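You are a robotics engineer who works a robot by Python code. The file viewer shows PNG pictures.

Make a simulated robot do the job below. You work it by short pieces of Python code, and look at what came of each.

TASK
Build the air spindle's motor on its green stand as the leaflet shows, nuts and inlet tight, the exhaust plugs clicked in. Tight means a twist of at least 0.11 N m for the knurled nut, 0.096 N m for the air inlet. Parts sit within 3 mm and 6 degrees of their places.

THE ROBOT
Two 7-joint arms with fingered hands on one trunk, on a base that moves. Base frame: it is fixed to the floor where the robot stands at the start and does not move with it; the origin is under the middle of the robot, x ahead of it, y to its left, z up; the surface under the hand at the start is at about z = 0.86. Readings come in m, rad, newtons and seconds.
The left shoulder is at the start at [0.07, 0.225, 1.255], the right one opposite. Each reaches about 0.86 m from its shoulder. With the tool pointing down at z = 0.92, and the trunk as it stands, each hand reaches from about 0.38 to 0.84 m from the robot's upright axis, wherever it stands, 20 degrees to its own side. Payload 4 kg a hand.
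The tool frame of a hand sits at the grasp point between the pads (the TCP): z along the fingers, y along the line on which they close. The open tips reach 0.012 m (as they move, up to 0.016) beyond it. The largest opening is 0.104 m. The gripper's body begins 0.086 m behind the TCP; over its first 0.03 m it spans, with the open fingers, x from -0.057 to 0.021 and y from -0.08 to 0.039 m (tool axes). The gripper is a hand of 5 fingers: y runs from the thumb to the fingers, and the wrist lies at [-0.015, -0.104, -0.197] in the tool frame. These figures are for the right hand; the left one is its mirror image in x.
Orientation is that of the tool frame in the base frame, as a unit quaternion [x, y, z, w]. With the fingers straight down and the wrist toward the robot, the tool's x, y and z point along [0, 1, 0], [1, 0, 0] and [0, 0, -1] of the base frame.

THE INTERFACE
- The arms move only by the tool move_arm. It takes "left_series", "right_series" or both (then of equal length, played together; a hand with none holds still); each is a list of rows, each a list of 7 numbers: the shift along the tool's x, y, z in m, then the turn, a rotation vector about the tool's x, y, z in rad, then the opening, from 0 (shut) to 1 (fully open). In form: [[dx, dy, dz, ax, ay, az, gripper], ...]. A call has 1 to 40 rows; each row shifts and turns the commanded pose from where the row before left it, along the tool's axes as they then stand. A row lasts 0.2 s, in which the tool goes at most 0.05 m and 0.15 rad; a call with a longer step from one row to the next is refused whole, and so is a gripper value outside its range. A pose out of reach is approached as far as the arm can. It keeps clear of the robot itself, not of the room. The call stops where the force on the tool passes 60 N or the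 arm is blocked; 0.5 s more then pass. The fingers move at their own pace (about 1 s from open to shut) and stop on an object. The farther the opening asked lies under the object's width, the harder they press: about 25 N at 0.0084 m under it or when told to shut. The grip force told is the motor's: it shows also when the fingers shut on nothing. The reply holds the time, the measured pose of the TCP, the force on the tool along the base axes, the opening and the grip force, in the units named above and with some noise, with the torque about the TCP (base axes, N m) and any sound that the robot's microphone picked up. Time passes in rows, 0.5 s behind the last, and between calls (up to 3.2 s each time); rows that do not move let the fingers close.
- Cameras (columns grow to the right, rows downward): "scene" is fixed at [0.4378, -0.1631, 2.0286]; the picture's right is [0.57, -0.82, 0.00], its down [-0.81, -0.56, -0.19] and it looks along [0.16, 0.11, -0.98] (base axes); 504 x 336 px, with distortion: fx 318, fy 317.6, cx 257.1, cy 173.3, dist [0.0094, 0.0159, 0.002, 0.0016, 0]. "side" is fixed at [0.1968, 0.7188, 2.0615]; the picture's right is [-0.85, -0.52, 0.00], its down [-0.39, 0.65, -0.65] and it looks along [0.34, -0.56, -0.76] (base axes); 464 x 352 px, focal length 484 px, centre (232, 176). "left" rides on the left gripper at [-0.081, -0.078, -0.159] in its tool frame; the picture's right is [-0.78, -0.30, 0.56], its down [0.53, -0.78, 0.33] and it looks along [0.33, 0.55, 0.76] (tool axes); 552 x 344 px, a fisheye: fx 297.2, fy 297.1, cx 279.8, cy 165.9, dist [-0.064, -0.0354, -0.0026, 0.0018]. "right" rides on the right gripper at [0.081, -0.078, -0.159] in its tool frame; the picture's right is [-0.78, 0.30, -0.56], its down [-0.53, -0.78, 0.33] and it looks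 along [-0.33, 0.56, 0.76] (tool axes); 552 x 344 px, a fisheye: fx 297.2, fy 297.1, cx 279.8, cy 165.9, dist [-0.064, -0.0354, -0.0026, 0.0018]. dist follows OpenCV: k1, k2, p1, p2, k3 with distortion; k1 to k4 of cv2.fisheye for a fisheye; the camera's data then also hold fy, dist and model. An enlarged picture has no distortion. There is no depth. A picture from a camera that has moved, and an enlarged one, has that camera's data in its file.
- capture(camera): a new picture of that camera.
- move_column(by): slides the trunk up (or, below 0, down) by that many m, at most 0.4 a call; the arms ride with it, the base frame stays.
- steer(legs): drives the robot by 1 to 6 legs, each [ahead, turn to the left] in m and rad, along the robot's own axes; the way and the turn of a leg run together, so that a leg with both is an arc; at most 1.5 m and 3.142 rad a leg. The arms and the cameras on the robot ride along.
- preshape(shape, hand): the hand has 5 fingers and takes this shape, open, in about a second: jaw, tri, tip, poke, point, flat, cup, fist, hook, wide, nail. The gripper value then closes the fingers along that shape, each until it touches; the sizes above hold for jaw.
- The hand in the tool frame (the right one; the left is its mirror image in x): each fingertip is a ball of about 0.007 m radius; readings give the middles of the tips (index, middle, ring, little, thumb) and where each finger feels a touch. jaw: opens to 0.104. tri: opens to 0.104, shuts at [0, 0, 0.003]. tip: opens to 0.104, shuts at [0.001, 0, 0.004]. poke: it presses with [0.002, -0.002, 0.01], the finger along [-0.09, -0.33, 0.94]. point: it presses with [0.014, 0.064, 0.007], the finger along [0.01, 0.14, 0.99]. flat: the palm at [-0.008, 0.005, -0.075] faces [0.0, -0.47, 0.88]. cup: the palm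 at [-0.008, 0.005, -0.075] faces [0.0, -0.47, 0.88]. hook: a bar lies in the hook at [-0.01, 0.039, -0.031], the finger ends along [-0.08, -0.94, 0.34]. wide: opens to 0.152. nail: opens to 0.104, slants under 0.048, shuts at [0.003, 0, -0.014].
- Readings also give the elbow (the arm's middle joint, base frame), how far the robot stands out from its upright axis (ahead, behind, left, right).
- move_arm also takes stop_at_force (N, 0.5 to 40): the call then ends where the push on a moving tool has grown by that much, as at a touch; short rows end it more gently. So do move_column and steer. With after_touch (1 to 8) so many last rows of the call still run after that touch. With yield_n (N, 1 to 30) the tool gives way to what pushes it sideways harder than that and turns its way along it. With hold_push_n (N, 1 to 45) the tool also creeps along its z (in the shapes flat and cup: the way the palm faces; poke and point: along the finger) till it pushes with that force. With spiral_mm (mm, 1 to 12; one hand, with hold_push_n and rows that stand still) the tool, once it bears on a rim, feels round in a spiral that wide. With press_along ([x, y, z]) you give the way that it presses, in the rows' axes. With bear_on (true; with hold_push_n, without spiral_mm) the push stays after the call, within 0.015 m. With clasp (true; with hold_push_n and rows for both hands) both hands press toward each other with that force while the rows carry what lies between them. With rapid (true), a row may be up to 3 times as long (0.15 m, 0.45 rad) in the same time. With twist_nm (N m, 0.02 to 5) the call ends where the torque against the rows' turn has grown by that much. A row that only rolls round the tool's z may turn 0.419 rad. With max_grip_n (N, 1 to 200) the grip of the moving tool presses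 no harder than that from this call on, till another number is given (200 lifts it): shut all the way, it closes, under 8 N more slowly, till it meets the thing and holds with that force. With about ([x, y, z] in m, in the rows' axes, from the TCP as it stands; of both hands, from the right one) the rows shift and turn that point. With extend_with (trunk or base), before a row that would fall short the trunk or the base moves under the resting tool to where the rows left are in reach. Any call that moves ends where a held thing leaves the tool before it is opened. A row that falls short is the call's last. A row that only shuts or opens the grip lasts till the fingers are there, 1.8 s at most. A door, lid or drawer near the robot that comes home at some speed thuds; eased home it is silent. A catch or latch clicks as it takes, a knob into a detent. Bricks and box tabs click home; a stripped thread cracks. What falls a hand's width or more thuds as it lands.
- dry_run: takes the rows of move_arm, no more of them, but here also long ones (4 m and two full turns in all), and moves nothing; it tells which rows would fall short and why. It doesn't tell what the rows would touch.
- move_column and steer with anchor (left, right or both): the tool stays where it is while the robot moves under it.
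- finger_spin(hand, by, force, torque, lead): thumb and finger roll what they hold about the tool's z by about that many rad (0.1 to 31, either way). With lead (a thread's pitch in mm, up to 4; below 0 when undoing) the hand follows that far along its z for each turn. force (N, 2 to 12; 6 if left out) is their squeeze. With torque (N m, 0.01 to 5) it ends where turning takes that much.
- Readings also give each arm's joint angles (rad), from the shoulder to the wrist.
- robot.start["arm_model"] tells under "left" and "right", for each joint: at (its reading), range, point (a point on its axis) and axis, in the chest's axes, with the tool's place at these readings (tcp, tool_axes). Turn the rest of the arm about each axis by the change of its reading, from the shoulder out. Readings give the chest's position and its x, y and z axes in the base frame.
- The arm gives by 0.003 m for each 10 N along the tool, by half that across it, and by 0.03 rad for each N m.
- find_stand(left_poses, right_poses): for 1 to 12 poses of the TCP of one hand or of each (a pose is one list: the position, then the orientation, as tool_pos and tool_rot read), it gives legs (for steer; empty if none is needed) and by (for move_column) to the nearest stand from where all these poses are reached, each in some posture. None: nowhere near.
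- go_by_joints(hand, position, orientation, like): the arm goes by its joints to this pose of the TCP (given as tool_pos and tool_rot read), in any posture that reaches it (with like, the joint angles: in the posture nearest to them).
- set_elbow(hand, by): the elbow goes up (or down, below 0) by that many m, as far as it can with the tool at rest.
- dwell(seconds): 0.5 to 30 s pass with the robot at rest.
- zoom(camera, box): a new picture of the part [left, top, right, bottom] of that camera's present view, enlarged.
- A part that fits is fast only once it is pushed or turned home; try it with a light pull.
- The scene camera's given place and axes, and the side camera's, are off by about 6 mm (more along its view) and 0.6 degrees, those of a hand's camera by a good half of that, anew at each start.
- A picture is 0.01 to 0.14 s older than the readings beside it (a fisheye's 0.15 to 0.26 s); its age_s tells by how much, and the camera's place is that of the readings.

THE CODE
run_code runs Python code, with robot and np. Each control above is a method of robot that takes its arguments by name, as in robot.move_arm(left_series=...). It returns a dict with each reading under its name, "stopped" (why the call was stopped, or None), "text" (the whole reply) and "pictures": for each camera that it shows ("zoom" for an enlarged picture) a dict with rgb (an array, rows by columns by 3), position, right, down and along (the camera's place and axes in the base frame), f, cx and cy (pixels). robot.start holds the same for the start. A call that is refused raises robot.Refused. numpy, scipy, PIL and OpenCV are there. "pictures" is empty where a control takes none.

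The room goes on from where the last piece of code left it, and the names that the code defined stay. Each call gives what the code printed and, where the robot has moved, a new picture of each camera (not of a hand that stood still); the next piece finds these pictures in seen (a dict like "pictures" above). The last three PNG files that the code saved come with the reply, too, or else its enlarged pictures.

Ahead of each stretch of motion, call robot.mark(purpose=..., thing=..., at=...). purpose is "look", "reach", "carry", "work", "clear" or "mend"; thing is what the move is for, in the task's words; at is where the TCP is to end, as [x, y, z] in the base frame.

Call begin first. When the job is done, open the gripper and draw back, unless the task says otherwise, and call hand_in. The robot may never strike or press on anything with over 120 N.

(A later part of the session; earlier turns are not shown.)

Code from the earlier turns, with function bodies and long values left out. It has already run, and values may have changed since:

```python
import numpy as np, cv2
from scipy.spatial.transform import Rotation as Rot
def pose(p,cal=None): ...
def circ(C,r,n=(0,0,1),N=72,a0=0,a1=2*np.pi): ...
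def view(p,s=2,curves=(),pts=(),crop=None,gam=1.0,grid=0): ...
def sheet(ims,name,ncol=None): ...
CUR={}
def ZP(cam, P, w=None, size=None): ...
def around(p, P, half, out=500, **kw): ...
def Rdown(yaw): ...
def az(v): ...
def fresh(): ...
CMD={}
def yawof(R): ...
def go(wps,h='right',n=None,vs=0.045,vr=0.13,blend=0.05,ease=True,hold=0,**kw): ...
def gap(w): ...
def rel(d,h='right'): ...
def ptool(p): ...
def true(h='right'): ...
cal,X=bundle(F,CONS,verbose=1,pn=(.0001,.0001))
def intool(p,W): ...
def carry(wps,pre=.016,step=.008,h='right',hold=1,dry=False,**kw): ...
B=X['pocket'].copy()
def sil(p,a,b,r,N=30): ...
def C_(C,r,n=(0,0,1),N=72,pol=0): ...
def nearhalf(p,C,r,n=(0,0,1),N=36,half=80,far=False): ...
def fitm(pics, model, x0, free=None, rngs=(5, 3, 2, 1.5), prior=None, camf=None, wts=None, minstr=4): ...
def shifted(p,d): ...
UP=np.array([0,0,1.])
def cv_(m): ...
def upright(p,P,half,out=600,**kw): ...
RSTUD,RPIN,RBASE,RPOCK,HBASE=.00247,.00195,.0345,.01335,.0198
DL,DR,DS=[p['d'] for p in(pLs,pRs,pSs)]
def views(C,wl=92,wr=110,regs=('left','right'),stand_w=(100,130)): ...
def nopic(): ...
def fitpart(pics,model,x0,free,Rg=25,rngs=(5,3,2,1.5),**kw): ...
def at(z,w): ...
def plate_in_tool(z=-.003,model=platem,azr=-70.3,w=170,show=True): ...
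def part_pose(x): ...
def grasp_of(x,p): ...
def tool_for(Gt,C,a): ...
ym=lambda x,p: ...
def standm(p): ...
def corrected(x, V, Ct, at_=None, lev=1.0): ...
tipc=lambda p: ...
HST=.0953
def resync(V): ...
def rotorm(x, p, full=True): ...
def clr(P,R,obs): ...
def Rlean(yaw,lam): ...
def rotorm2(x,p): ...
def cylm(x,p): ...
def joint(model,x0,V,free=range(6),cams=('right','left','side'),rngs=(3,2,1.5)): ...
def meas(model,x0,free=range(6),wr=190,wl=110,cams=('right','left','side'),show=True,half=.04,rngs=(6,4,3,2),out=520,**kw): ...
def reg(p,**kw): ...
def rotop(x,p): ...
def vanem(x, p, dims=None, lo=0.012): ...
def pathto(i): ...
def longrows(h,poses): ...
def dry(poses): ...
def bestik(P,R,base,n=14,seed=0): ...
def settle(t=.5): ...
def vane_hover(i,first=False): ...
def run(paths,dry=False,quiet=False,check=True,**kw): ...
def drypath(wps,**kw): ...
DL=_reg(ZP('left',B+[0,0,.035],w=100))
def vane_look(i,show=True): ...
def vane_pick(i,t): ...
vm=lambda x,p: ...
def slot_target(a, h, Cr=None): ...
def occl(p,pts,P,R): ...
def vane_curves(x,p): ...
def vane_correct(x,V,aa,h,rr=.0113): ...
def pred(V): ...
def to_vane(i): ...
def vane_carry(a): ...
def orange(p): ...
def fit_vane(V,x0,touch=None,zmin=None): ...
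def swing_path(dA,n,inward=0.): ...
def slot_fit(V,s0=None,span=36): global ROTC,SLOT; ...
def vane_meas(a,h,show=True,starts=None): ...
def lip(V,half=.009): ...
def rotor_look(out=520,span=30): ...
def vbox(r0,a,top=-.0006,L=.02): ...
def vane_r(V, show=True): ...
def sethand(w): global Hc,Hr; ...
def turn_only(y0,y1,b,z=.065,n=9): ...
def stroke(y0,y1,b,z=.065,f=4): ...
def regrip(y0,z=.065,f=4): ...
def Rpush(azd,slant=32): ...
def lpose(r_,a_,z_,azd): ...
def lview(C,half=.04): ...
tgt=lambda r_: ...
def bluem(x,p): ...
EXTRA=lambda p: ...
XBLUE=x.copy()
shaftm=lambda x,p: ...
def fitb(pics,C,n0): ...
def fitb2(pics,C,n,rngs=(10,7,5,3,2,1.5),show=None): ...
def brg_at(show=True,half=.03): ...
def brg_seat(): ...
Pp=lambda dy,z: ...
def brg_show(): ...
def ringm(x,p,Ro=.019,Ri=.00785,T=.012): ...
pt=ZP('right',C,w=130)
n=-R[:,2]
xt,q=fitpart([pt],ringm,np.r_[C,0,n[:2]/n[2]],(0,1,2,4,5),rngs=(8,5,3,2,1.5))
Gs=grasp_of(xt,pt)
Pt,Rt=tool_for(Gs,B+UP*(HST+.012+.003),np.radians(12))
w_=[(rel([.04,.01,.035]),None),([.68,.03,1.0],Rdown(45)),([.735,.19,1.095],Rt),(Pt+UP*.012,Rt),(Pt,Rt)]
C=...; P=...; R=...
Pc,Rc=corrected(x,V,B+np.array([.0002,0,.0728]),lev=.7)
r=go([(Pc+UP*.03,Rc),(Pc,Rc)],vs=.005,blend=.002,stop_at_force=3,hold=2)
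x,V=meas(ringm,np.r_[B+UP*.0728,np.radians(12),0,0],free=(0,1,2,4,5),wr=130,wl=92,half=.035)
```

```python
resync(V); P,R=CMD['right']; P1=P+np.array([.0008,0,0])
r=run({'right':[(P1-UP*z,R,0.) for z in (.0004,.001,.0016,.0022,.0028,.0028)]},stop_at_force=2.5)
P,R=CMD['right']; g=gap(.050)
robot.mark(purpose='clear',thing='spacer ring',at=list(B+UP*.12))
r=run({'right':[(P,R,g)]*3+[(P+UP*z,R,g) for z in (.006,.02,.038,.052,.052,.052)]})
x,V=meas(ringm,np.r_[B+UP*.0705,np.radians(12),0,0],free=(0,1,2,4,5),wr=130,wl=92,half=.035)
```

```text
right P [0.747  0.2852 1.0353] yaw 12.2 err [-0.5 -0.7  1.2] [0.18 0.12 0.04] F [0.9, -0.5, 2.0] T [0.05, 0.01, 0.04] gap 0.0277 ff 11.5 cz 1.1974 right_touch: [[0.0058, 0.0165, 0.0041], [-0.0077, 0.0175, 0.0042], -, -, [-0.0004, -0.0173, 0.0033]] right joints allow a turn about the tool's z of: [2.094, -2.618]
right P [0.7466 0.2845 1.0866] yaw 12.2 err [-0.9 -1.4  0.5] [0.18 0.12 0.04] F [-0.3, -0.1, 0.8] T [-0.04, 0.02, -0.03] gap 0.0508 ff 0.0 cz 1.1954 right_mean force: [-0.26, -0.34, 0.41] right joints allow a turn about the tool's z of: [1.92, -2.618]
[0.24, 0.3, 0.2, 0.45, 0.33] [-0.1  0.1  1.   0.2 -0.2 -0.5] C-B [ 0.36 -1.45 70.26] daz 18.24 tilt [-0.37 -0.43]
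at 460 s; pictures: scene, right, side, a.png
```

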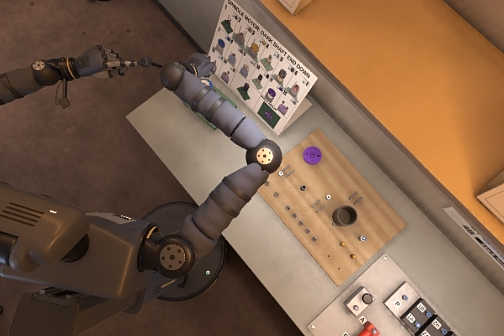

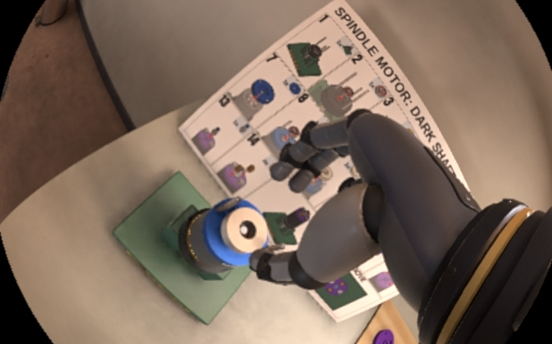

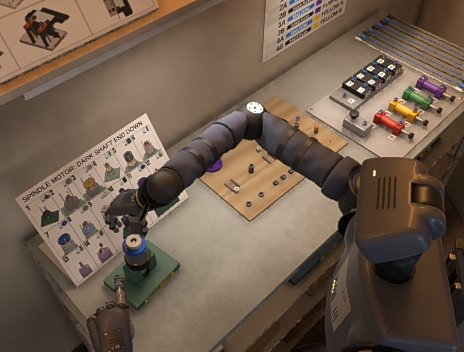

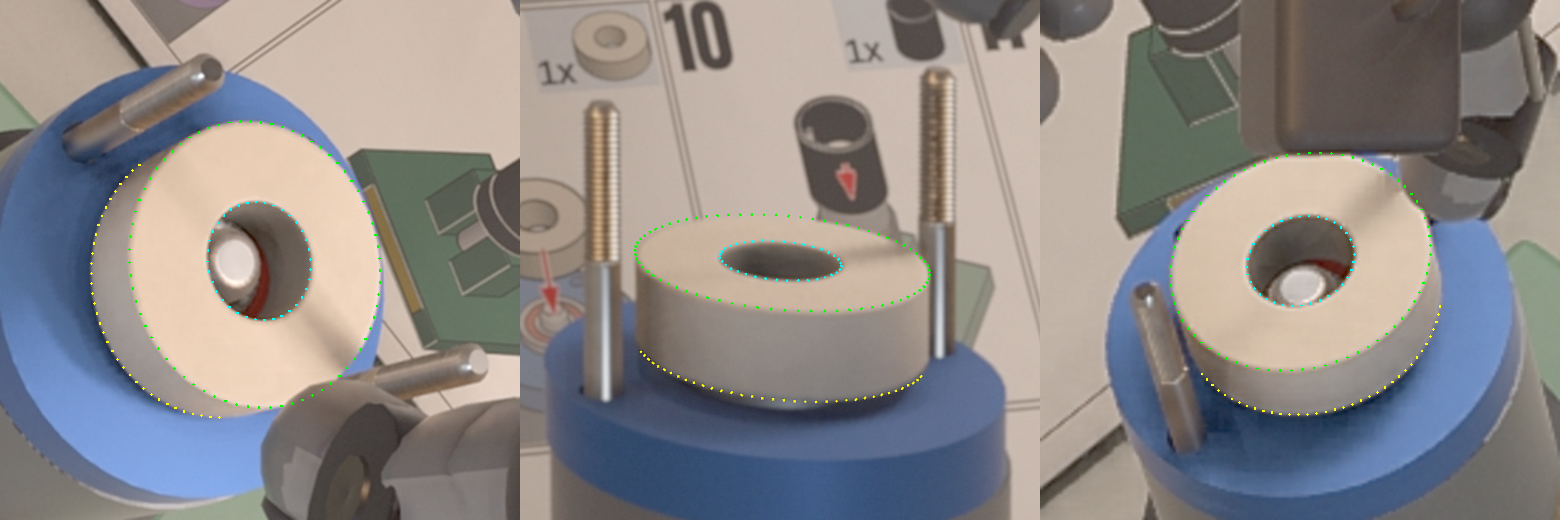

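```python
def slvm(x,p,Ro=.0344,Ri=.0305,T=.0737):
    if len(x)>6: Ro,Ri,T=x[6:9]
    n=np.array([x[4],x[5],1.]);n/=np.linalg.norm(n); C=x[:3]
    return [C_(C,Ro,n,90),C_(C,Ri,n,72),nearhalf(p,C-n*T,Ro,n,48,70)]+sil(p,C-n*.003,C-n*(T-.003),Ro,20)
Cs=X['slv'].copy(); print(Cs); Rs=Rdown(25); P,R=ptool(V['right']); CMD['right']=(P,R)
robot.mark(purpose='reach',thing='sleeve',at=list(Cs-UP*.006))
w_=[([.74,.16,1.088],Rdown(14),gap(.07)),([.70,-.15,1.03],Rs,gap(.085)),(Cs+[0,.012,.05],Rs),(Cs+UP*.022,Rs)]
r=go(w_,blend=.03,hold=2)
fresh(); p=ZP('right',Cs-UP*.02,w=230); ps=shifted(ZP('side',Cs-UP*.03,w=90),DS); pc=ZP('scene',Cs-UP*.03)
xs_,q=fitpart([p],slvm,np.r_[Cs,0,0,0],(0,1,2),rngs=(8,5,3,2,1.5)); print(q,xs_,intool(p,xs_[:3])*1e3, r['right_fingertips'])
x9,q=fitm([p],slvm,np.r_[xs_,.0344,.0305,.0737],free=(0,1,2,7,8),rngs=(6,4,3,2,1.5)); print(q,x9*1e3)
sheet([view(p,1.05,curves=cv_(slvm(x9,p)),gam=.6),around(ps,Cs-UP*.03,.06,580,gam=.6,curves=cv_(slvm(x9,ps)))],'a.png')
```

```text
[ 0.6754 -0.3703  0.9419]
right P [ 0.6714 -0.3725  0.9654] yaw 24.8 err [-4.  -2.2  1.5] [ 0.12  0.19 -0.25] F [-0.1, -0.1, 0.5] T [0.02, -0.01, -0.01] gap 0.085 ff 0.0 cz 1.1952 right_mean force: [0.07, 0.08, 0.06] right joints allow a turn about the tool's z of: [2.793, -2.094]
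[(0.13, 241, 243)] [ 0.6755 -0.3709  0.9415  0.      0.      0.    ] [ 0.6272  3.3748 22.933 ] [[0.0085, 0.0509, 0.0041], [-0.0099, 0.0496, 0.0038], [-0.0244, -0.0063, -0.0554], [-0.0358, -0.0079, -0.062], [0.0006, -0.0511, 0.0027]]
[(0.1, 240, 243)] [ 675.346  -370.8429  941.7047    0.        0.        0.       34.4      30.496    72.8522]
at 464 s; pictures: scene, right, side, a.png
```

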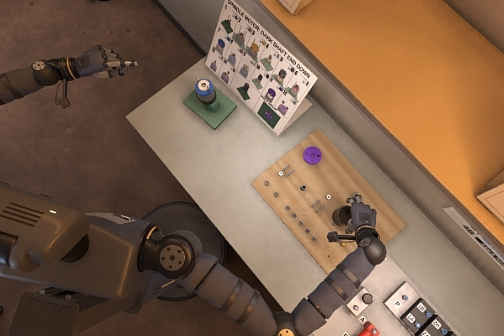

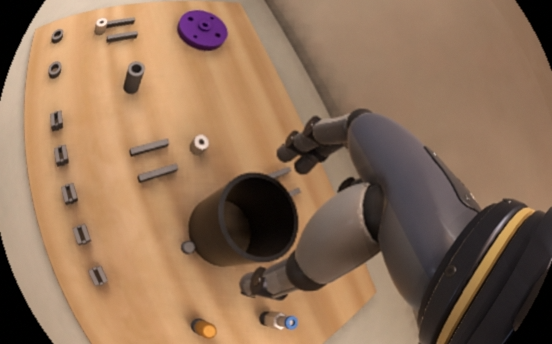

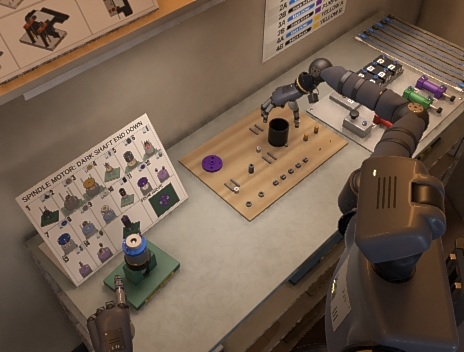

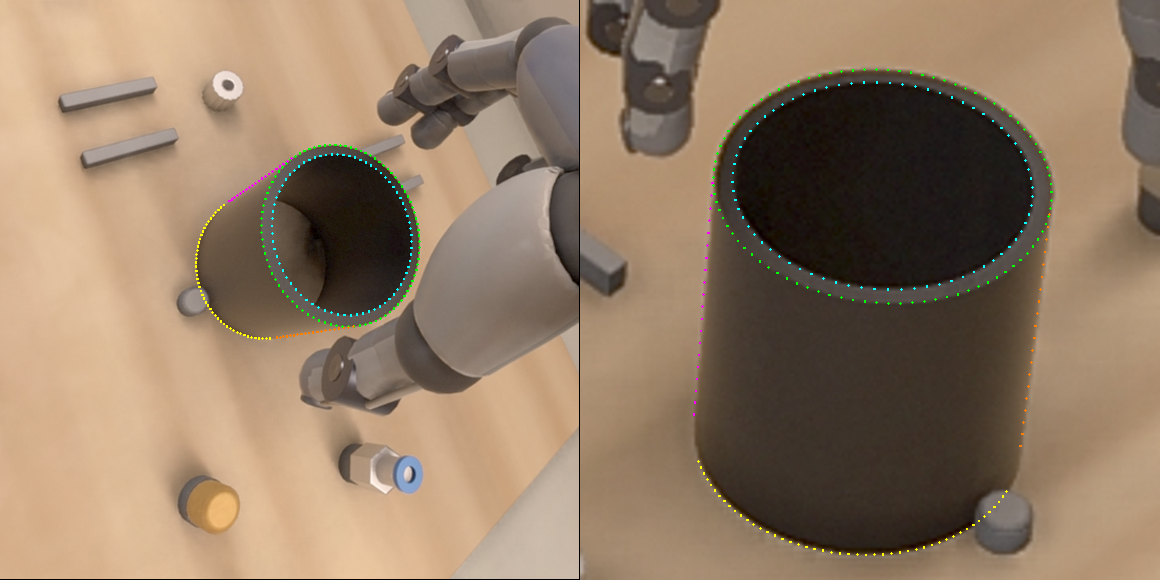

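```python
PI3={k:ZP('right',X[k]-UP*.012,w=92) for k in('inlet','plug1','nutB')}; PI3s={k:shifted(ZP('side',X[k]-UP*.012,w=78),DS) for k in('inlet','plug1','plug2','nutB')}
SLT=.0729; slv2=lambda x,p:slvm(x[:6],p,T=SLT)
P,R=CMD['right']; t=intool(p,x9[:3]); d=R@np.array([t[0],t[1]-.0003,0])
r=go([(P+d-UP*.008,R),(P+d-UP*(t[2]+.008),R)],vs=.008,blend=.001,stop_at_force=5,hold=1,quiet=True)
P,R=CMD['right']; r=run({'right':[(P,R,gap(.073))]*2+[(P,R,0.)]*3},max_grip_n=20)
robot.mark(purpose='carry',thing='sleeve',at=list(B+UP*.067))
r=run({'right':[(P+UP*z,R,0.) for z in (.002,.006,.012,.02,.026,.026,.026)]})
fresh(); P,R=ptool(CUR['right']); C=P+R@[0,0,-.006]; pt=ZP('right',C-UP*.025,w=250)
xt,q=fitpart([pt],slv2,np.r_[C,0,0,0],(0,1,2,4,5),rngs=(8,5,3,2,1.5)); print(q,intool(pt,xt[:3])*1e3,R.T@part_pose(xt)[1][:,2])
sheet([view(pt,1.05,curves=cv_(slv2(xt,pt)),gam=.6)]+[around(PI3[k],X[k]-UP*.015,.028,440,gam=.8) for k in('inlet','plug1')],'a.png')
```

```text
right P [ 0.6748 -0.3696  0.935 ] yaw 24.7 err [-3.  -1.2  1.9] [ 0.06  0.1  -0.25] F [0.9, 0.9, -0.1] T [0.03, 0.0, 0.0] gap 0.0621 ff 19.9 cz 1.1952 right_mean force: [0.31, 0.1, 0.03] right_touch: [[0.0086, 0.0308, 0.0036], [-0.0083, 0.0313, 0.004], -, -, [0.002, -0.0368, 0.0037]] right joints allow a turn about the tool's z of: [3.665, -2.094]
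right P [ 0.6748 -0.3691  0.9605] yaw 24.7 err [-3.  -0.7  1.4] [ 0.06  0.1  -0.25] F [0.8, 0.1, -1.9] T [-0.01, 0.03, 0.0] gap 0.0603 ff 20.2 cz 1.1929 right_mean force: [-0.14, -0.07, -1.39] right_touch: [[0.0087, 0.0296, 0.0038], [-0.0068, 0.0297, 0.0035], -, -, [0.0003, -0.0377, 0.0028]] right joints allow a turn about the tool's z of: [3.665, -2.094]
[(0.1, 158, 161)] [-0.3603 -3.182  -8.1415] [-0.0123 -0.0087 -0.9999]
at 470 s; pictures: scene, right, side, a.png
```

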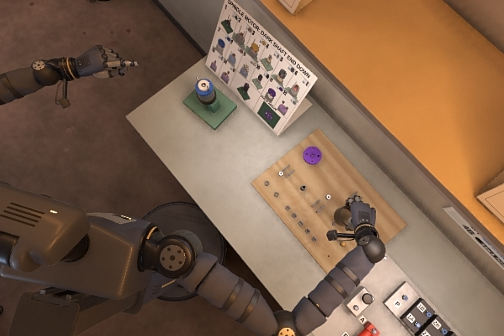

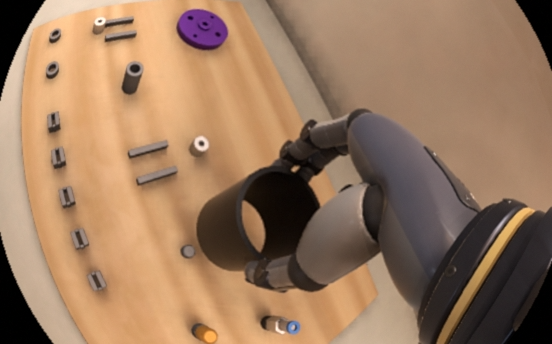

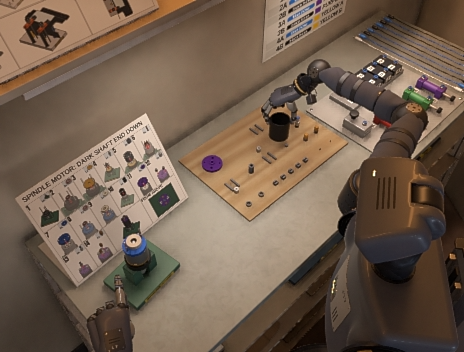

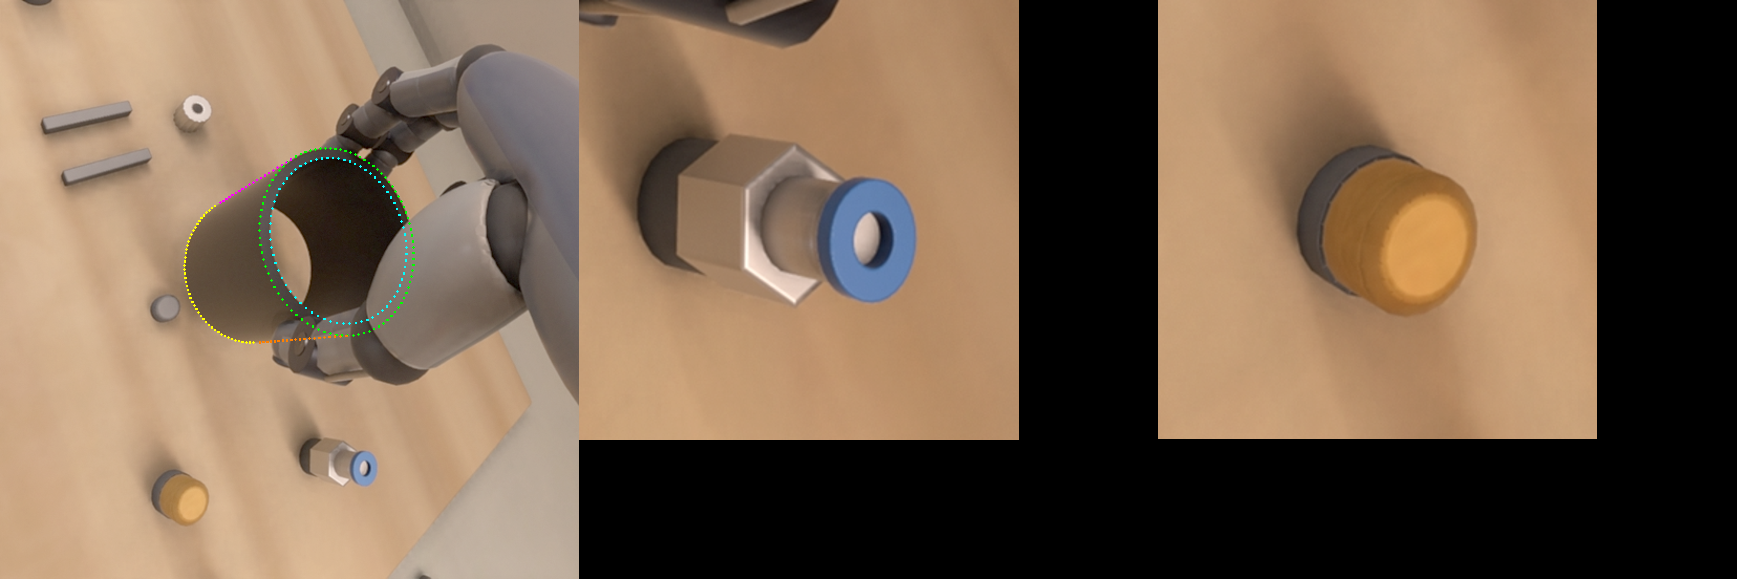

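```python
P,R=ptool(pt); xt[3]=np.radians(yawof(R)); Gs=grasp_of(xt,pt); CMD['right']=(P,R)
Pt,Rt=tool_for(Gs,B+UP*(HST+SLT+.006),np.radians(52))
w_=[(rel([.003,.01,.05]),None),([.72,-.1,1.10],Rdown(35)),([.745,.17,1.15],Rt),(Pt+UP*.008,Rt),(Pt,Rt)]
r=carry(w_,pre=0,blend=.03,hold=3)
def slv_at(show=True):
    P,R=true('right'); C=P+R@Gs[0]; n=(R@Gs[1])[:,2]
    V=views(C-UP*.036,wr=250,wl=150); P,R=ptool(V['right']); C=P+R@Gs[0]; cams=('right','left','side'); pp=[V[c] for c in cams]
    x,q=fitm(pp,slv2,np.r_[C,np.radians(52),n[:2]/n[2]],free=(0,1,2,4,5),rngs=(8,6,4,3,2)); x,V,q,d=joint(slv2,x,V,(0,1,2,4,5),cams); n=part_pose(x)[1][:,2]
    print([a[:2] for a in q],np.round(d*1e3,1),'top',np.round((x[:3]-B)*1e3,2),'bottom',np.round((x[:3]-n*SLT-B)*1e3,2),'tilt',np.round(np.degrees(x[4:6]),2))
    Cb=x[:3]-n*.055
    if show: sheet([around(V['right'],Cb,.06,520,curves=cv_(slv2(x,V['right'])+standm(V['right'])),gam=.5),upright(V['left'],Cb,.06,520,curves=cv_(slv2(x,V['left'])+standm(V['left'])),gam=.5),around(V['side'],Cb,.06,520,curves=cv_(slv2(x,V['side'])),gam=.5)],'a.png')
    else: nopic()
    return x,V
if not r['stopped']: x,V=slv_at()
```

```text
right P [0.7492 0.2878 1.1323] yaw 52.1 err [-1.5  2.   1.3] [ 0.46 -0.11  0.08] F [-0.1, 0.3, -1.4] T [0.01, -0.04, 0.01] gap 0.059 ff 20.1 cz 1.1963 right_mean force: [0.03, 0.07, -1.47] right_touch: [[0.0095, 0.0302, 0.0042], [-0.0082, 0.0305, 0.0041], -, -, [0.0, -0.0373, 0.0027]] right joints allow a turn about the tool's z of: [2.443, -1.745]
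[(0.19, 105), (0.46, 146), (0.15, 193), (0.42, 72), (0.35, 158)] [-0.5 -0.   2.7 -1.5  1.   1.1] top [ -0.82   1.04 174.9 ] bottom [ -1.73   1.84 102.01] tilt [ 0.72 -0.63]
at 475 s; pictures: scene, right, side, a.png
```

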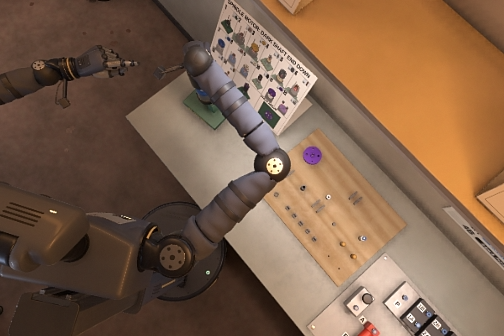

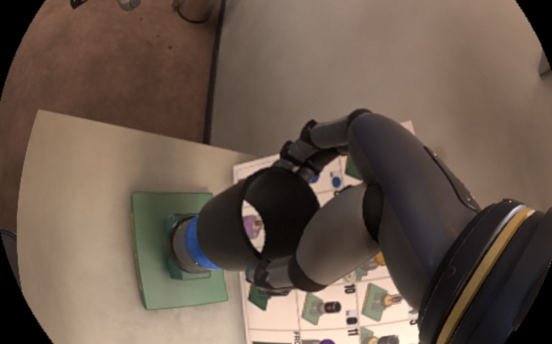

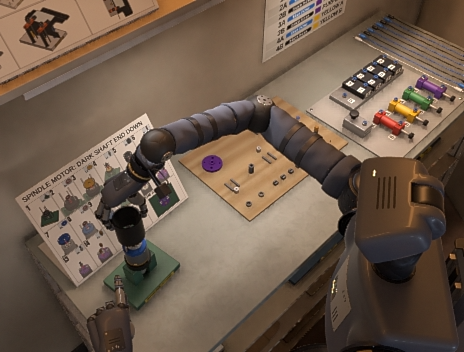

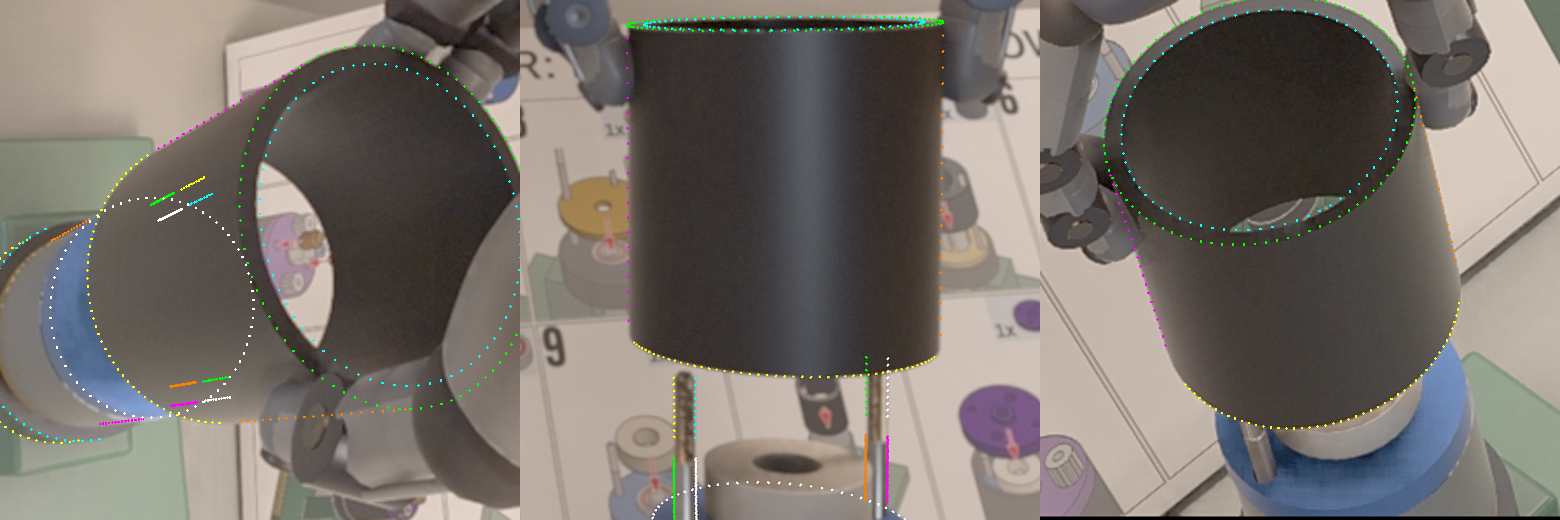

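```python
resync(V); Pc,Rc=corrected(x,V,B+np.array([.0001,.0002,.0585+SLT]),lev=.8)
r=go([(Pc+UP*.040,Rc),(Pc,Rc)],vs=.005,blend=.001,stop_at_force=3,hold=2)
x,V=slv_at()
```

```text
right P [0.7497 0.2848 1.09  ] yaw 52.2 err [-0.2 -1.4  1.5] [-0.22  0.05  0.01] F [0.1, 0.0, -1.5] T [-0.01, 0.0, -0.03] gap 0.06 ff 19.9 cz 1.197 right_mean force: [0.2, -0.09, -1.47] right_touch: [[0.0082, 0.031, 0.0036], [-0.0078, 0.0299, 0.0043], -, -, [-0.0001, -0.0365, 0.0031]] right joints allow a turn about the tool's z of: [2.618, -1.745]
[(0.19, 136), (0.46, 164), (0.13, 193), (0.39, 68), (0.43, 45)] [-0.2  0.   0.7  1.5 -1.4 -1.6] top [ -0.03  -0.81 131.13] bottom [ 1.51 -1.61 58.25] tilt [-1.21  0.63]
at 478 s; pictures: scene, right, side, a.png
```

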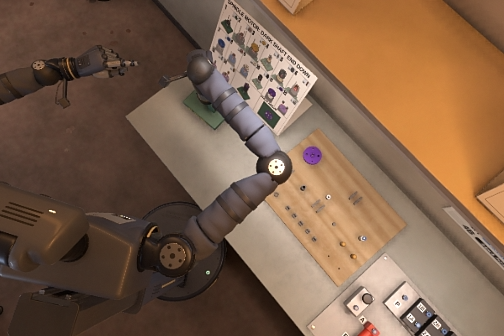

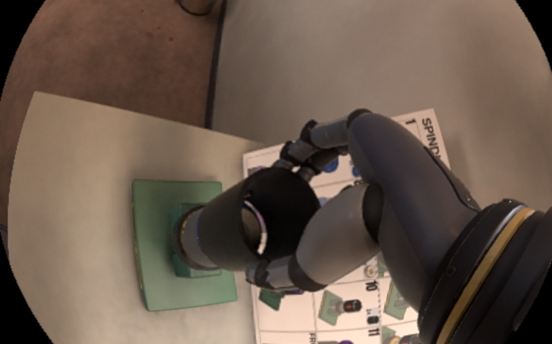

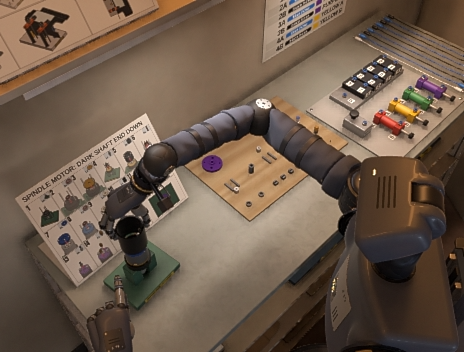

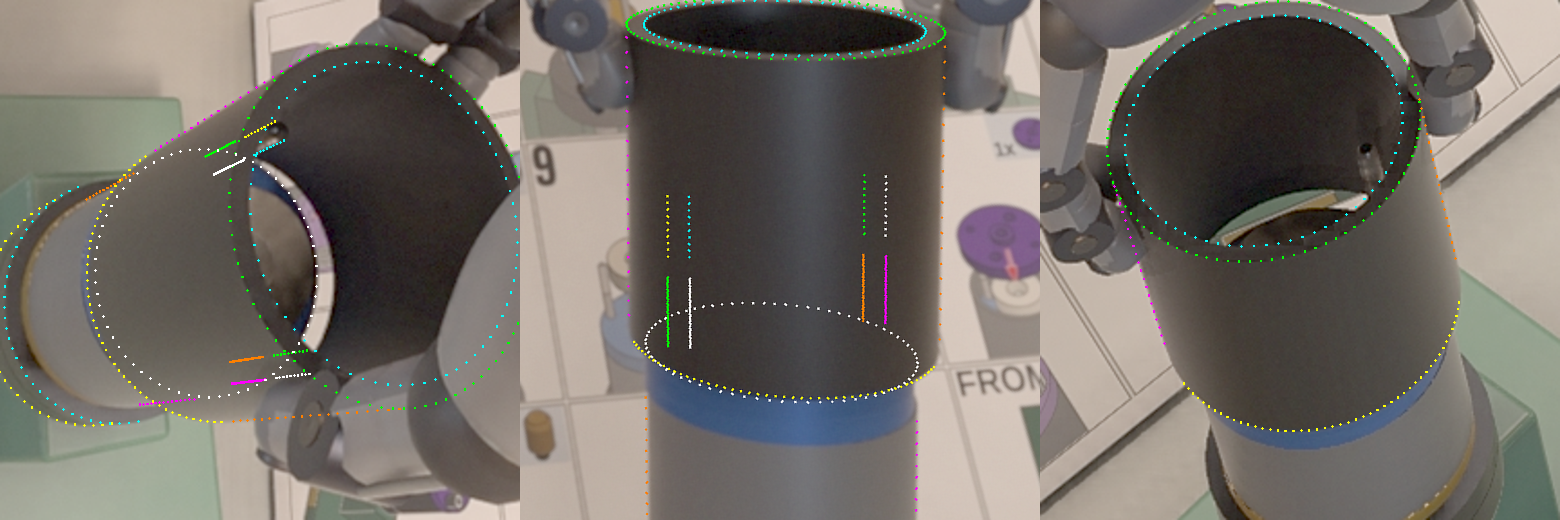

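```python
def vis_slv(p,pts,xs):
    # points not hidden by the sleeve wall
    t,_=pose(p); C,Rp=part_pose(xs); n=Rp[:,2]; out=np.ones(len(pts),bool)
    for s in np.linspace(.002,.13,130):
        d=t-pts; d/=np.linalg.norm(d,axis=1)[:,None]; Q=pts+d*s-C; h=Q@n; rr=np.linalg.norm(Q-np.outer(h,n),axis=1)
        out&=~((h<.0008)&(h>-SLT-.0008)&(rr>.0298)&(rr<.0352))
    return out
def farhalf(p,C,r,n,N=40,hw=55):
    t,_=pose(p); a=az(C-t); return circ(C,r,n,N,a-np.radians(hw),a+np.radians(hw))
def stackm(p,xs):
    o=[nearhalf(p,B,RBASE),nearhalf(p,B-UP*HBASE,RBASE),nearhalf(p,B+np.array([.00012,-.00048,.0051]),.03,UP,40,70),nearhalf(p,XBLUE[:3]*[1,1,0]+UP*(B[2]+.0456),.03,UP,40,70),(farhalf(p,XBLUE[:3],.03,UP),False,0)]
    o+=sil(p,B+np.array([.00012,-.00048,.008]),B+np.array([.00012,-.00048,.043]),.03,16)+sil(p,XBLUE[:3]-UP*.009,XBLUE[:3]-UP*.001,.03,6)+sil(p,B-UP*.002,B-UP*(HBASE-.002),RBASE,8)
    res=[]
    for c in o:
        m=vis_slv(p,c[0],xs)
        if m.sum()>3: res.append((c[0][m],False,0))
    return res
def slv3(x,p):
    C,Rp=part_pose(x); n=Rp[:,2]; o=slv2(x,p); f=farhalf(p,C-n*SLT,.0305,n,30,45); t,_=pose(p)
    Q=f+(t-f)*(SLT/((t-f)@n))[:,None]-C; m=np.linalg.norm(Q,axis=1)<.029
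    if m.sum()>3 and (t-C)@n>0: o.append((f[m],False,0))
    return o
def slv_at(show=True,x0=None):
    fresh(); P,R=ptool(CUR['right']); C=P+R@Gs[0]; n=(R@Gs[1])[:,2]; Cv=B+UP*(.5*(C[2]-B[2])-.005)
    V={'right':ZP('right',Cv+UP*.01,w=250),'left':shifted(ZP('left',Cv,w=170),DL),'side':shifted(ZP('side',Cv,w=100),DS)}; cams=list(V)
    x0=np.r_[C-np.array([0,0,.002]),np.radians(52),n[:2]/n[2]] if x0 is None else x0
    for c in cams:
        sm=stackm(V[c],x0); d,q=fitm([V[c]],lambda d,p:sm,np.zeros(3),rngs=(10,7,5,3,2),camf=lambda d,p:shifted(p,d),prior=lambda d:d/.002*.5); V[c]=shifted(V[c],d)
    x,q=fitm(list(V.values()),slv3,x0,free=(0,1,2,4,5),rngs=(10,7,5,3,2)); SM={c:stackm(V[c],x) for c in cams}
    ix={c:6+3*i for i,c in enumerate(cams)}; camf=lambda xx,p:shifted(p,xx[ix[p['cam']]:ix[p['cam']]+3])
    xx,q=fitm(list(V.values()),lambda xx,p:slv3(xx[:6],p)+SM[p['cam']],np.r_[x,np.zeros(9)],free=[0,1,2,4,5]+list(range(6,15)),rngs=(4,3,2,1.5),camf=camf,prior=lambda xx:xx[6:]/.003*.5)
    V={c:camf(xx,V[c]) for c in cams}; x=xx[:6]; n=part_pose(x)[1][:,2]
    print(q,np.round(xx[6:]*1e3,1),'top',np.round((x[:3]-B)*1e3,2),'bottom',np.round((x[:3]-n*SLT-B)*1e3,2),'tilt',np.round(np.degrees(x[4:6]),2))
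    Cb=B+UP*.05
    if show: sheet([around(V['right'],Cb+UP*.01,.065,560,curves=cv_(slv3(x,V['right'])+SM['right']),gam=.5),upright(V['left'],Cb,.06,560,curves=cv_(slv3(x,V['left'])+SM['left']),gam=.5),around(V['side'],Cb+UP*.01,.065,560,curves=cv_(slv3(x,V['side'])+SM['side']),gam=.5)],'a.png')
    else: nopic()
    return x,V
x,V=slv_at()
```

```text
Traceback (most recent call last):
  File "code204", line 38, in <module>
    x,V=slv_at()
        ~~~~~~^^
  File "code204", line 29, in slv_at
    x,q=fitm(list(V.values()),slv3,x0,free=(0,1,2,4,5),rngs=(10,7,5,3,2)); SM={c:stackm(V[c],x) for c in cams}
        ~~~~^^^^^^^^^^^^^^^^^^^^^^^^^^^^^^^^^^^^^^^^^^^^^^^^^^^^^^^^^^^^^
ValueError: operands could not be broadcast together with shapes (22,2) (23,2)
at 478 s; pictures: 1887_zoom.png, 1888_zoom.png, 1889_zoom.png
```

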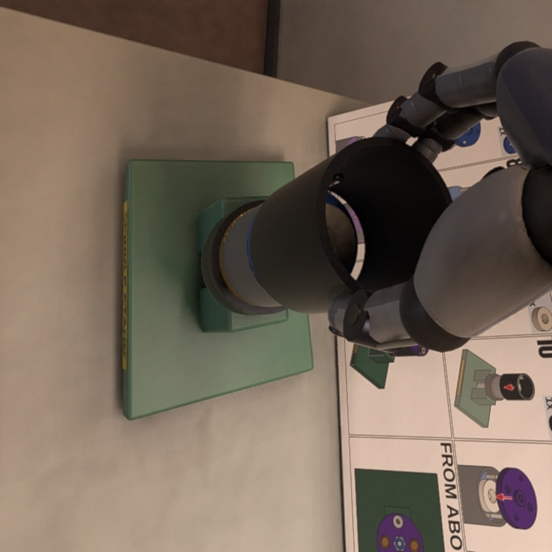

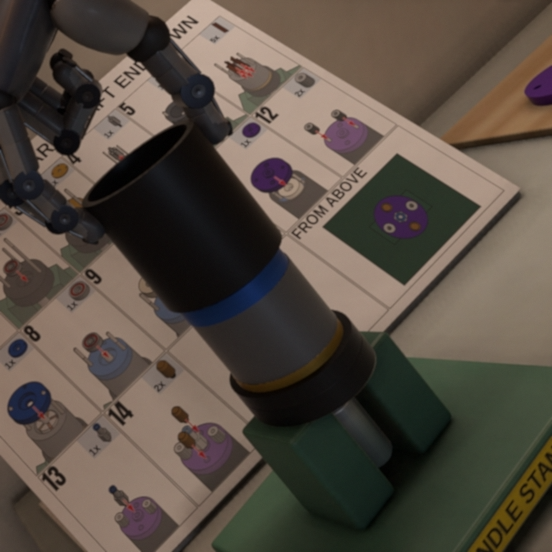

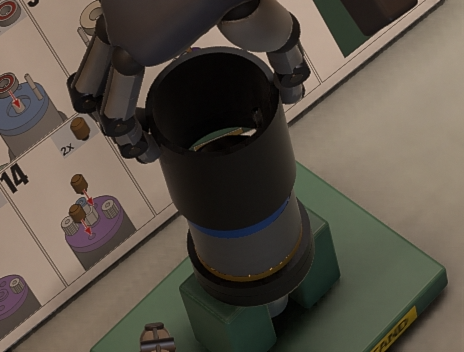

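```python
def slv3(x,p):
    C,Rp=part_pose(x); n=Rp[:,2]; o=slv2(x,p)
    if p['cam']!='left': o.append((farhalf(p,C-n*SLT,.0305,n,24,38 if p['cam']=='right' else 25),False,0))
    return o
x,V=slv_at()
```

```text
[(0.18, 286, 317), (0.41, 315, 383), (0.17, 375, 409)] [ 0.  -0.  -0.2 -0.9  0.8  0.7 -0.2  0.2  0.4] top [ -0.1   -0.62 131.2 ] bottom [ 1.58 -1.52 58.33] tilt [-1.33  0.71]
at 478 s; pictures: a.png
```

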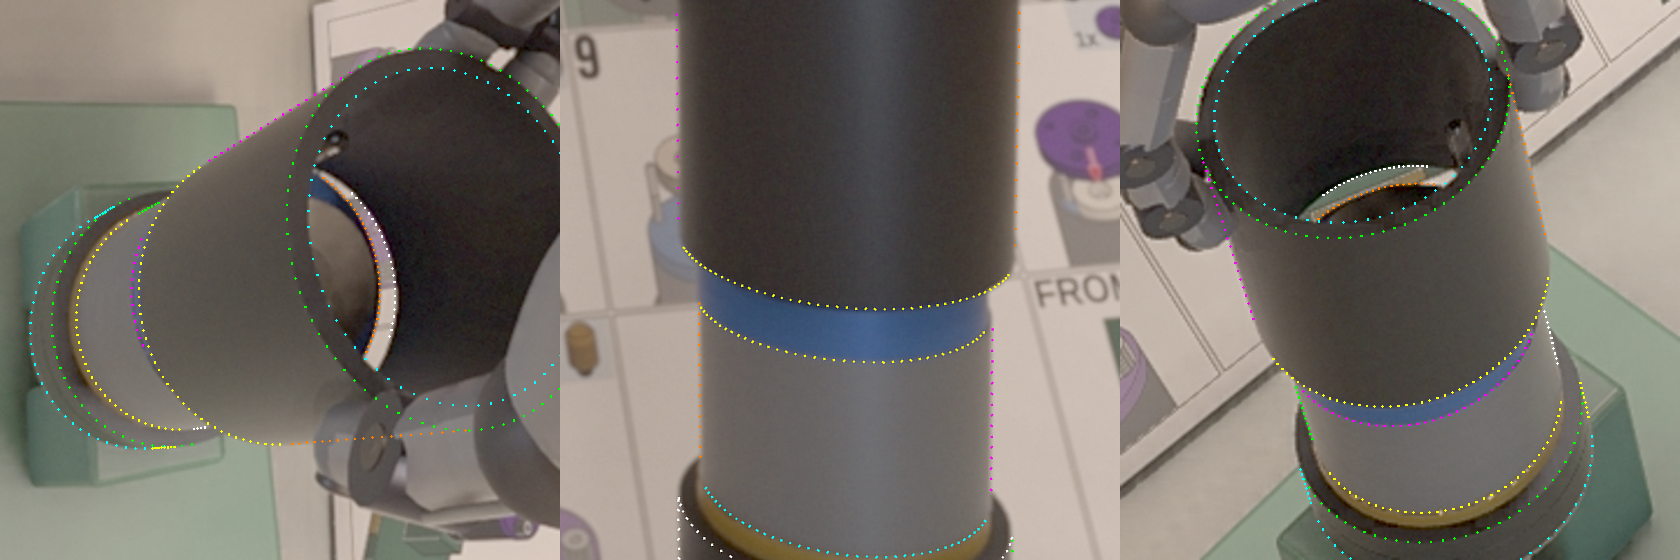

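```python
resync(V); Pc,Rc=corrected(x,V,B+np.array([.00015,.0002,.0574+SLT]),lev=.9)
r=go([(Pc,Rc)],n=3,hold=3); x,V=slv_at()
```

```text
right P [0.7506 0.286  1.0883] yaw 52.1 err [ 0.1 -0.3  1.2] [-0.12 -0.21 -0.06] F [1.1, -0.4, -1.9] T [0.02, 0.02, 0.01] gap 0.0601 ff 20.8 cz 1.197 right_mean force: [-0.07, 0.02, -1.73] right_touch: [[0.0091, 0.0308, 0.0038], [-0.0074, 0.029, 0.0039], -, -, [0.0005, -0.0372, 0.0025]] right joints allow a turn about the tool's z of: [2.618, -1.745]
[(0.17, 280, 298), (0.32, 312, 387), (0.15, 367, 398)] [-1.1 -0.1  4.8 -1.5  1.1  1.1  0.  -0.   0. ] top [ -0.41  -0.07 130.42] bottom [ 0.11 -0.22 57.53] tilt [-0.41  0.12]
at 479 s; pictures: scene, side, a.png
```

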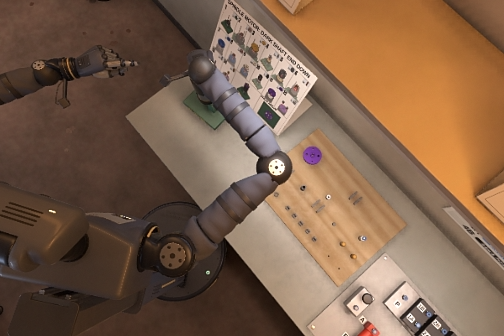

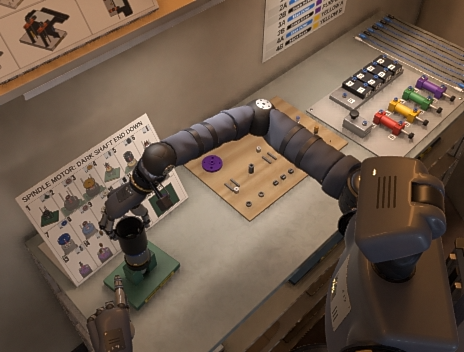

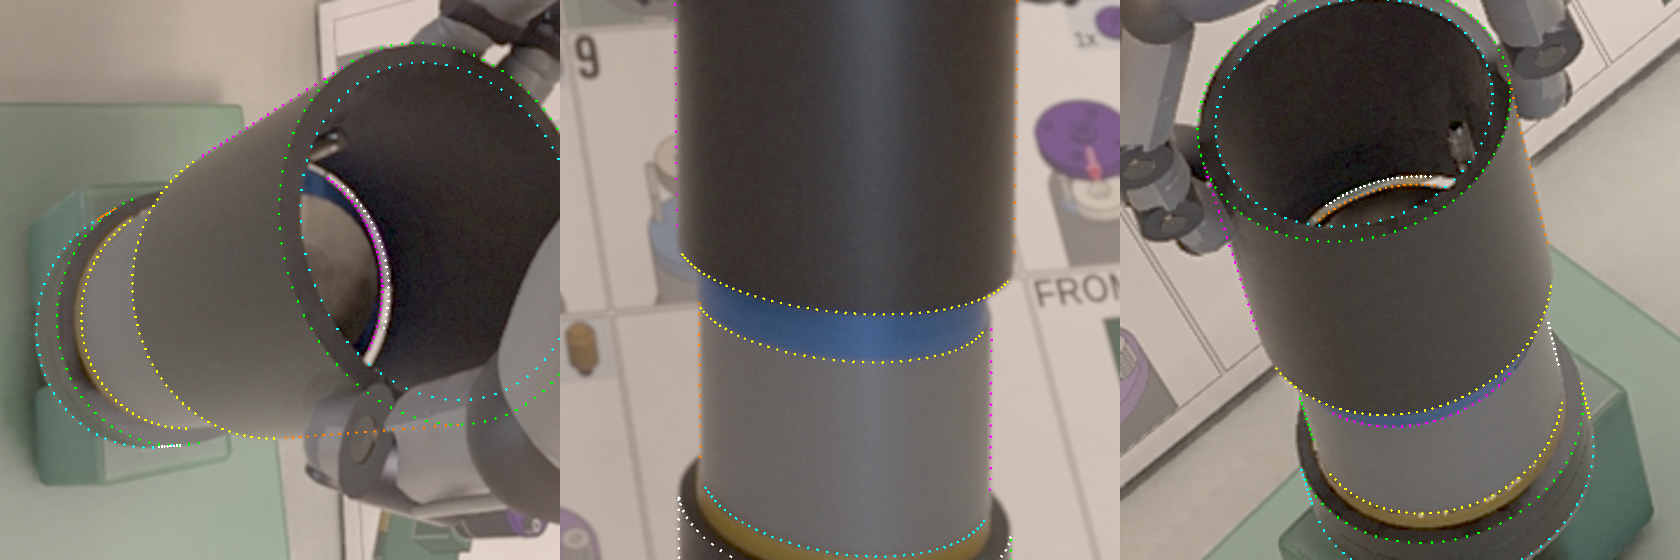

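```python
import inspect
robot.mark(purpose='carry',thing='black sleeve',at=[0.7505,0.2867,1.0296])
resync(V)
Ct=B+np.array([.00015,.0002,.0575+SLT])
P1,R1=corrected(x,V,Ct)
print((P1-CMD['right'][0])*1e3)
path=[(P1,R1,0.0)]+[(P1-UP*d,R1,0.0) for d in np.arange(1,10)*.002]+[(P1-UP*.018,R1,0.0)]*2
r=run({'right':path},stop_at_force=4)
print(r['stopped'])
x,V=slv_at()
```

```text
[ 0.4993  0.2896 -0.0316]
right P [0.75   0.2867 1.0704] yaw 52.1 err [-1.   0.6  1.3] [0.08 0.15 0.01] F [0.0, -0.4, -1.8] T [0.04, -0.06, -0.02] gap 0.0533 ff 20.3 cz 1.197 right_mean force: [0.22, 0.16, -1.56] right_touch: [[0.009, 0.0307, 0.0041], [-0.0067, 0.0293, 0.0098], -, -, [-0.0015, -0.0359, 0.0037]] right joints allow a turn about the tool's z of: [2.618, -1.745]
None
[(0.24, 207, 227), (0.24, 265, 322), (0.19, 287, 316)] [ 0.5  0.1 -2.6  1.  -0.8 -0.8  0.1 -0.3 -0.5] top [ -2.83   3.1  111.7 ] bottom [-0.87 -0.55 38.92] tilt [-1.55  2.88]
at 482 s; pictures: scene, right, side, a.png
```

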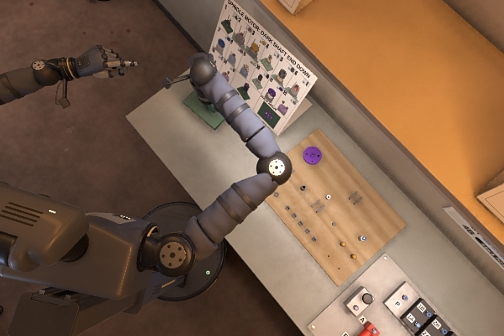

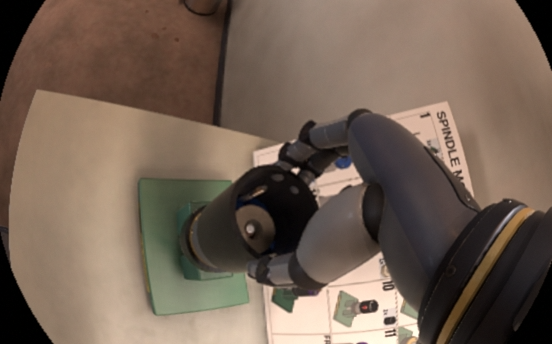

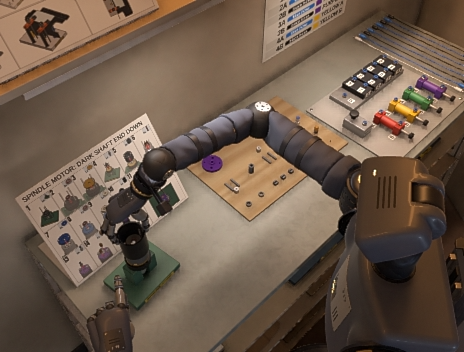

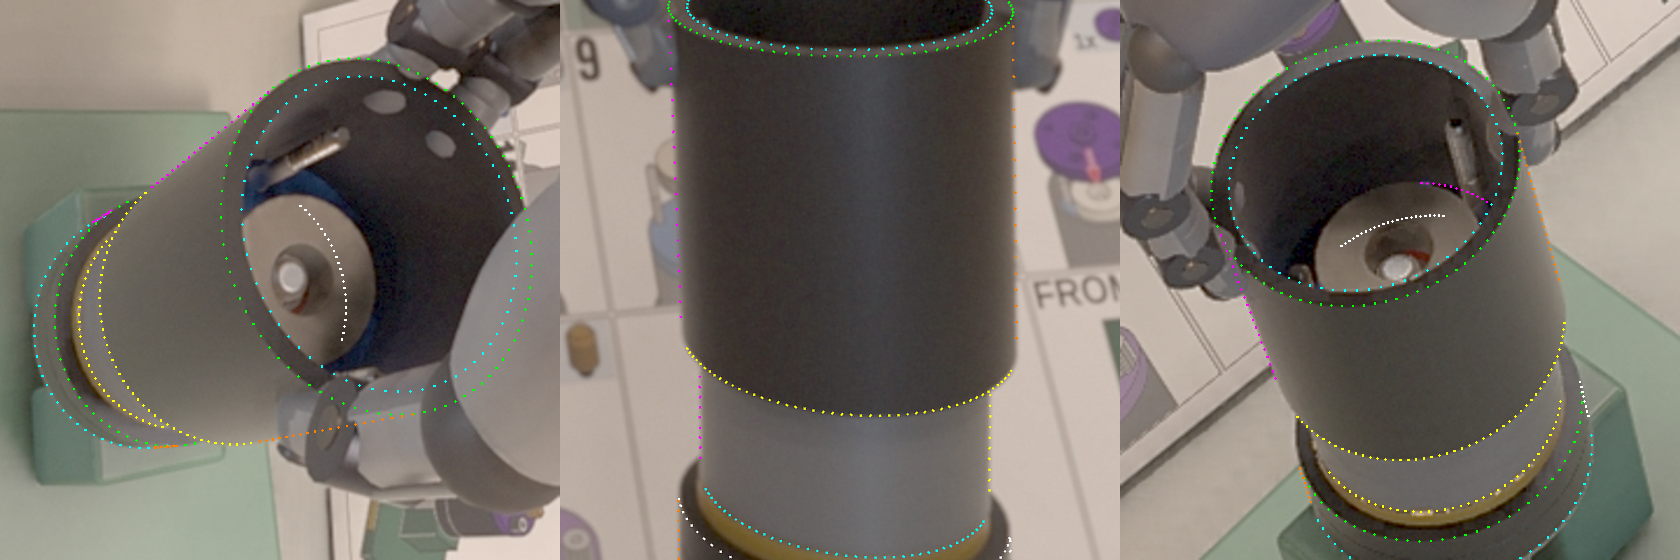

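```python
resync(V)
Ct=B+np.array([.0000,-.0001,.0375+SLT])
P1,R1=corrected(x,V,Ct)
P0,R0=CMD['right']
print((P1-P0)*1e3)
from scipy.spatial.transform import Slerp
sl=Slerp([0,1],Rot.from_matrix([R0,R1]))
path=[(P0+(P1-P0)*t,sl(t).as_matrix(),0.0) for t in(.33,.67,1)]+[(P1-UP*d,R1,0.0) for d in np.arange(1,10)*.003]+[(P1-UP*.027,R1,0.0)]*2
r=run({'right':path},stop_at_force=4)
print(r['stopped'])
x,V=slv_at()
```

```text
[ 2.6421 -2.8505 -1.3696]
right P [0.7542 0.2823 1.0424] yaw 51.9 err [ 1.6 -1.6  1.1] [ 0.05  0.12 -0.27] F [1.1, 0.3, -1.4] T [0.01, -0.08, -0.01] gap 0.051 ff 20.3 cz 1.197 right_mean force: [0.82, 0.43, -1.23] right_touch: [[0.0088, 0.031, 0.0046], [-0.0061, 0.0291, 0.01], -, -, [0.0005, -0.0358, 0.0032]] right joints allow a turn about the tool's z of: [2.618, -1.92]
None
[(0.28, 197, 227), (0.26, 212, 249), (0.23, 251, 305)] [ 0.1  0.3 -0.8 -0.3  0.3  0.3  2.1 -1.7 -4.4] top [ 0.13  0.29 82.58] bottom [-1.23 -0.26  9.69] tilt [1.07 0.44]
at 485 s; pictures: scene, right, side, a.png
```

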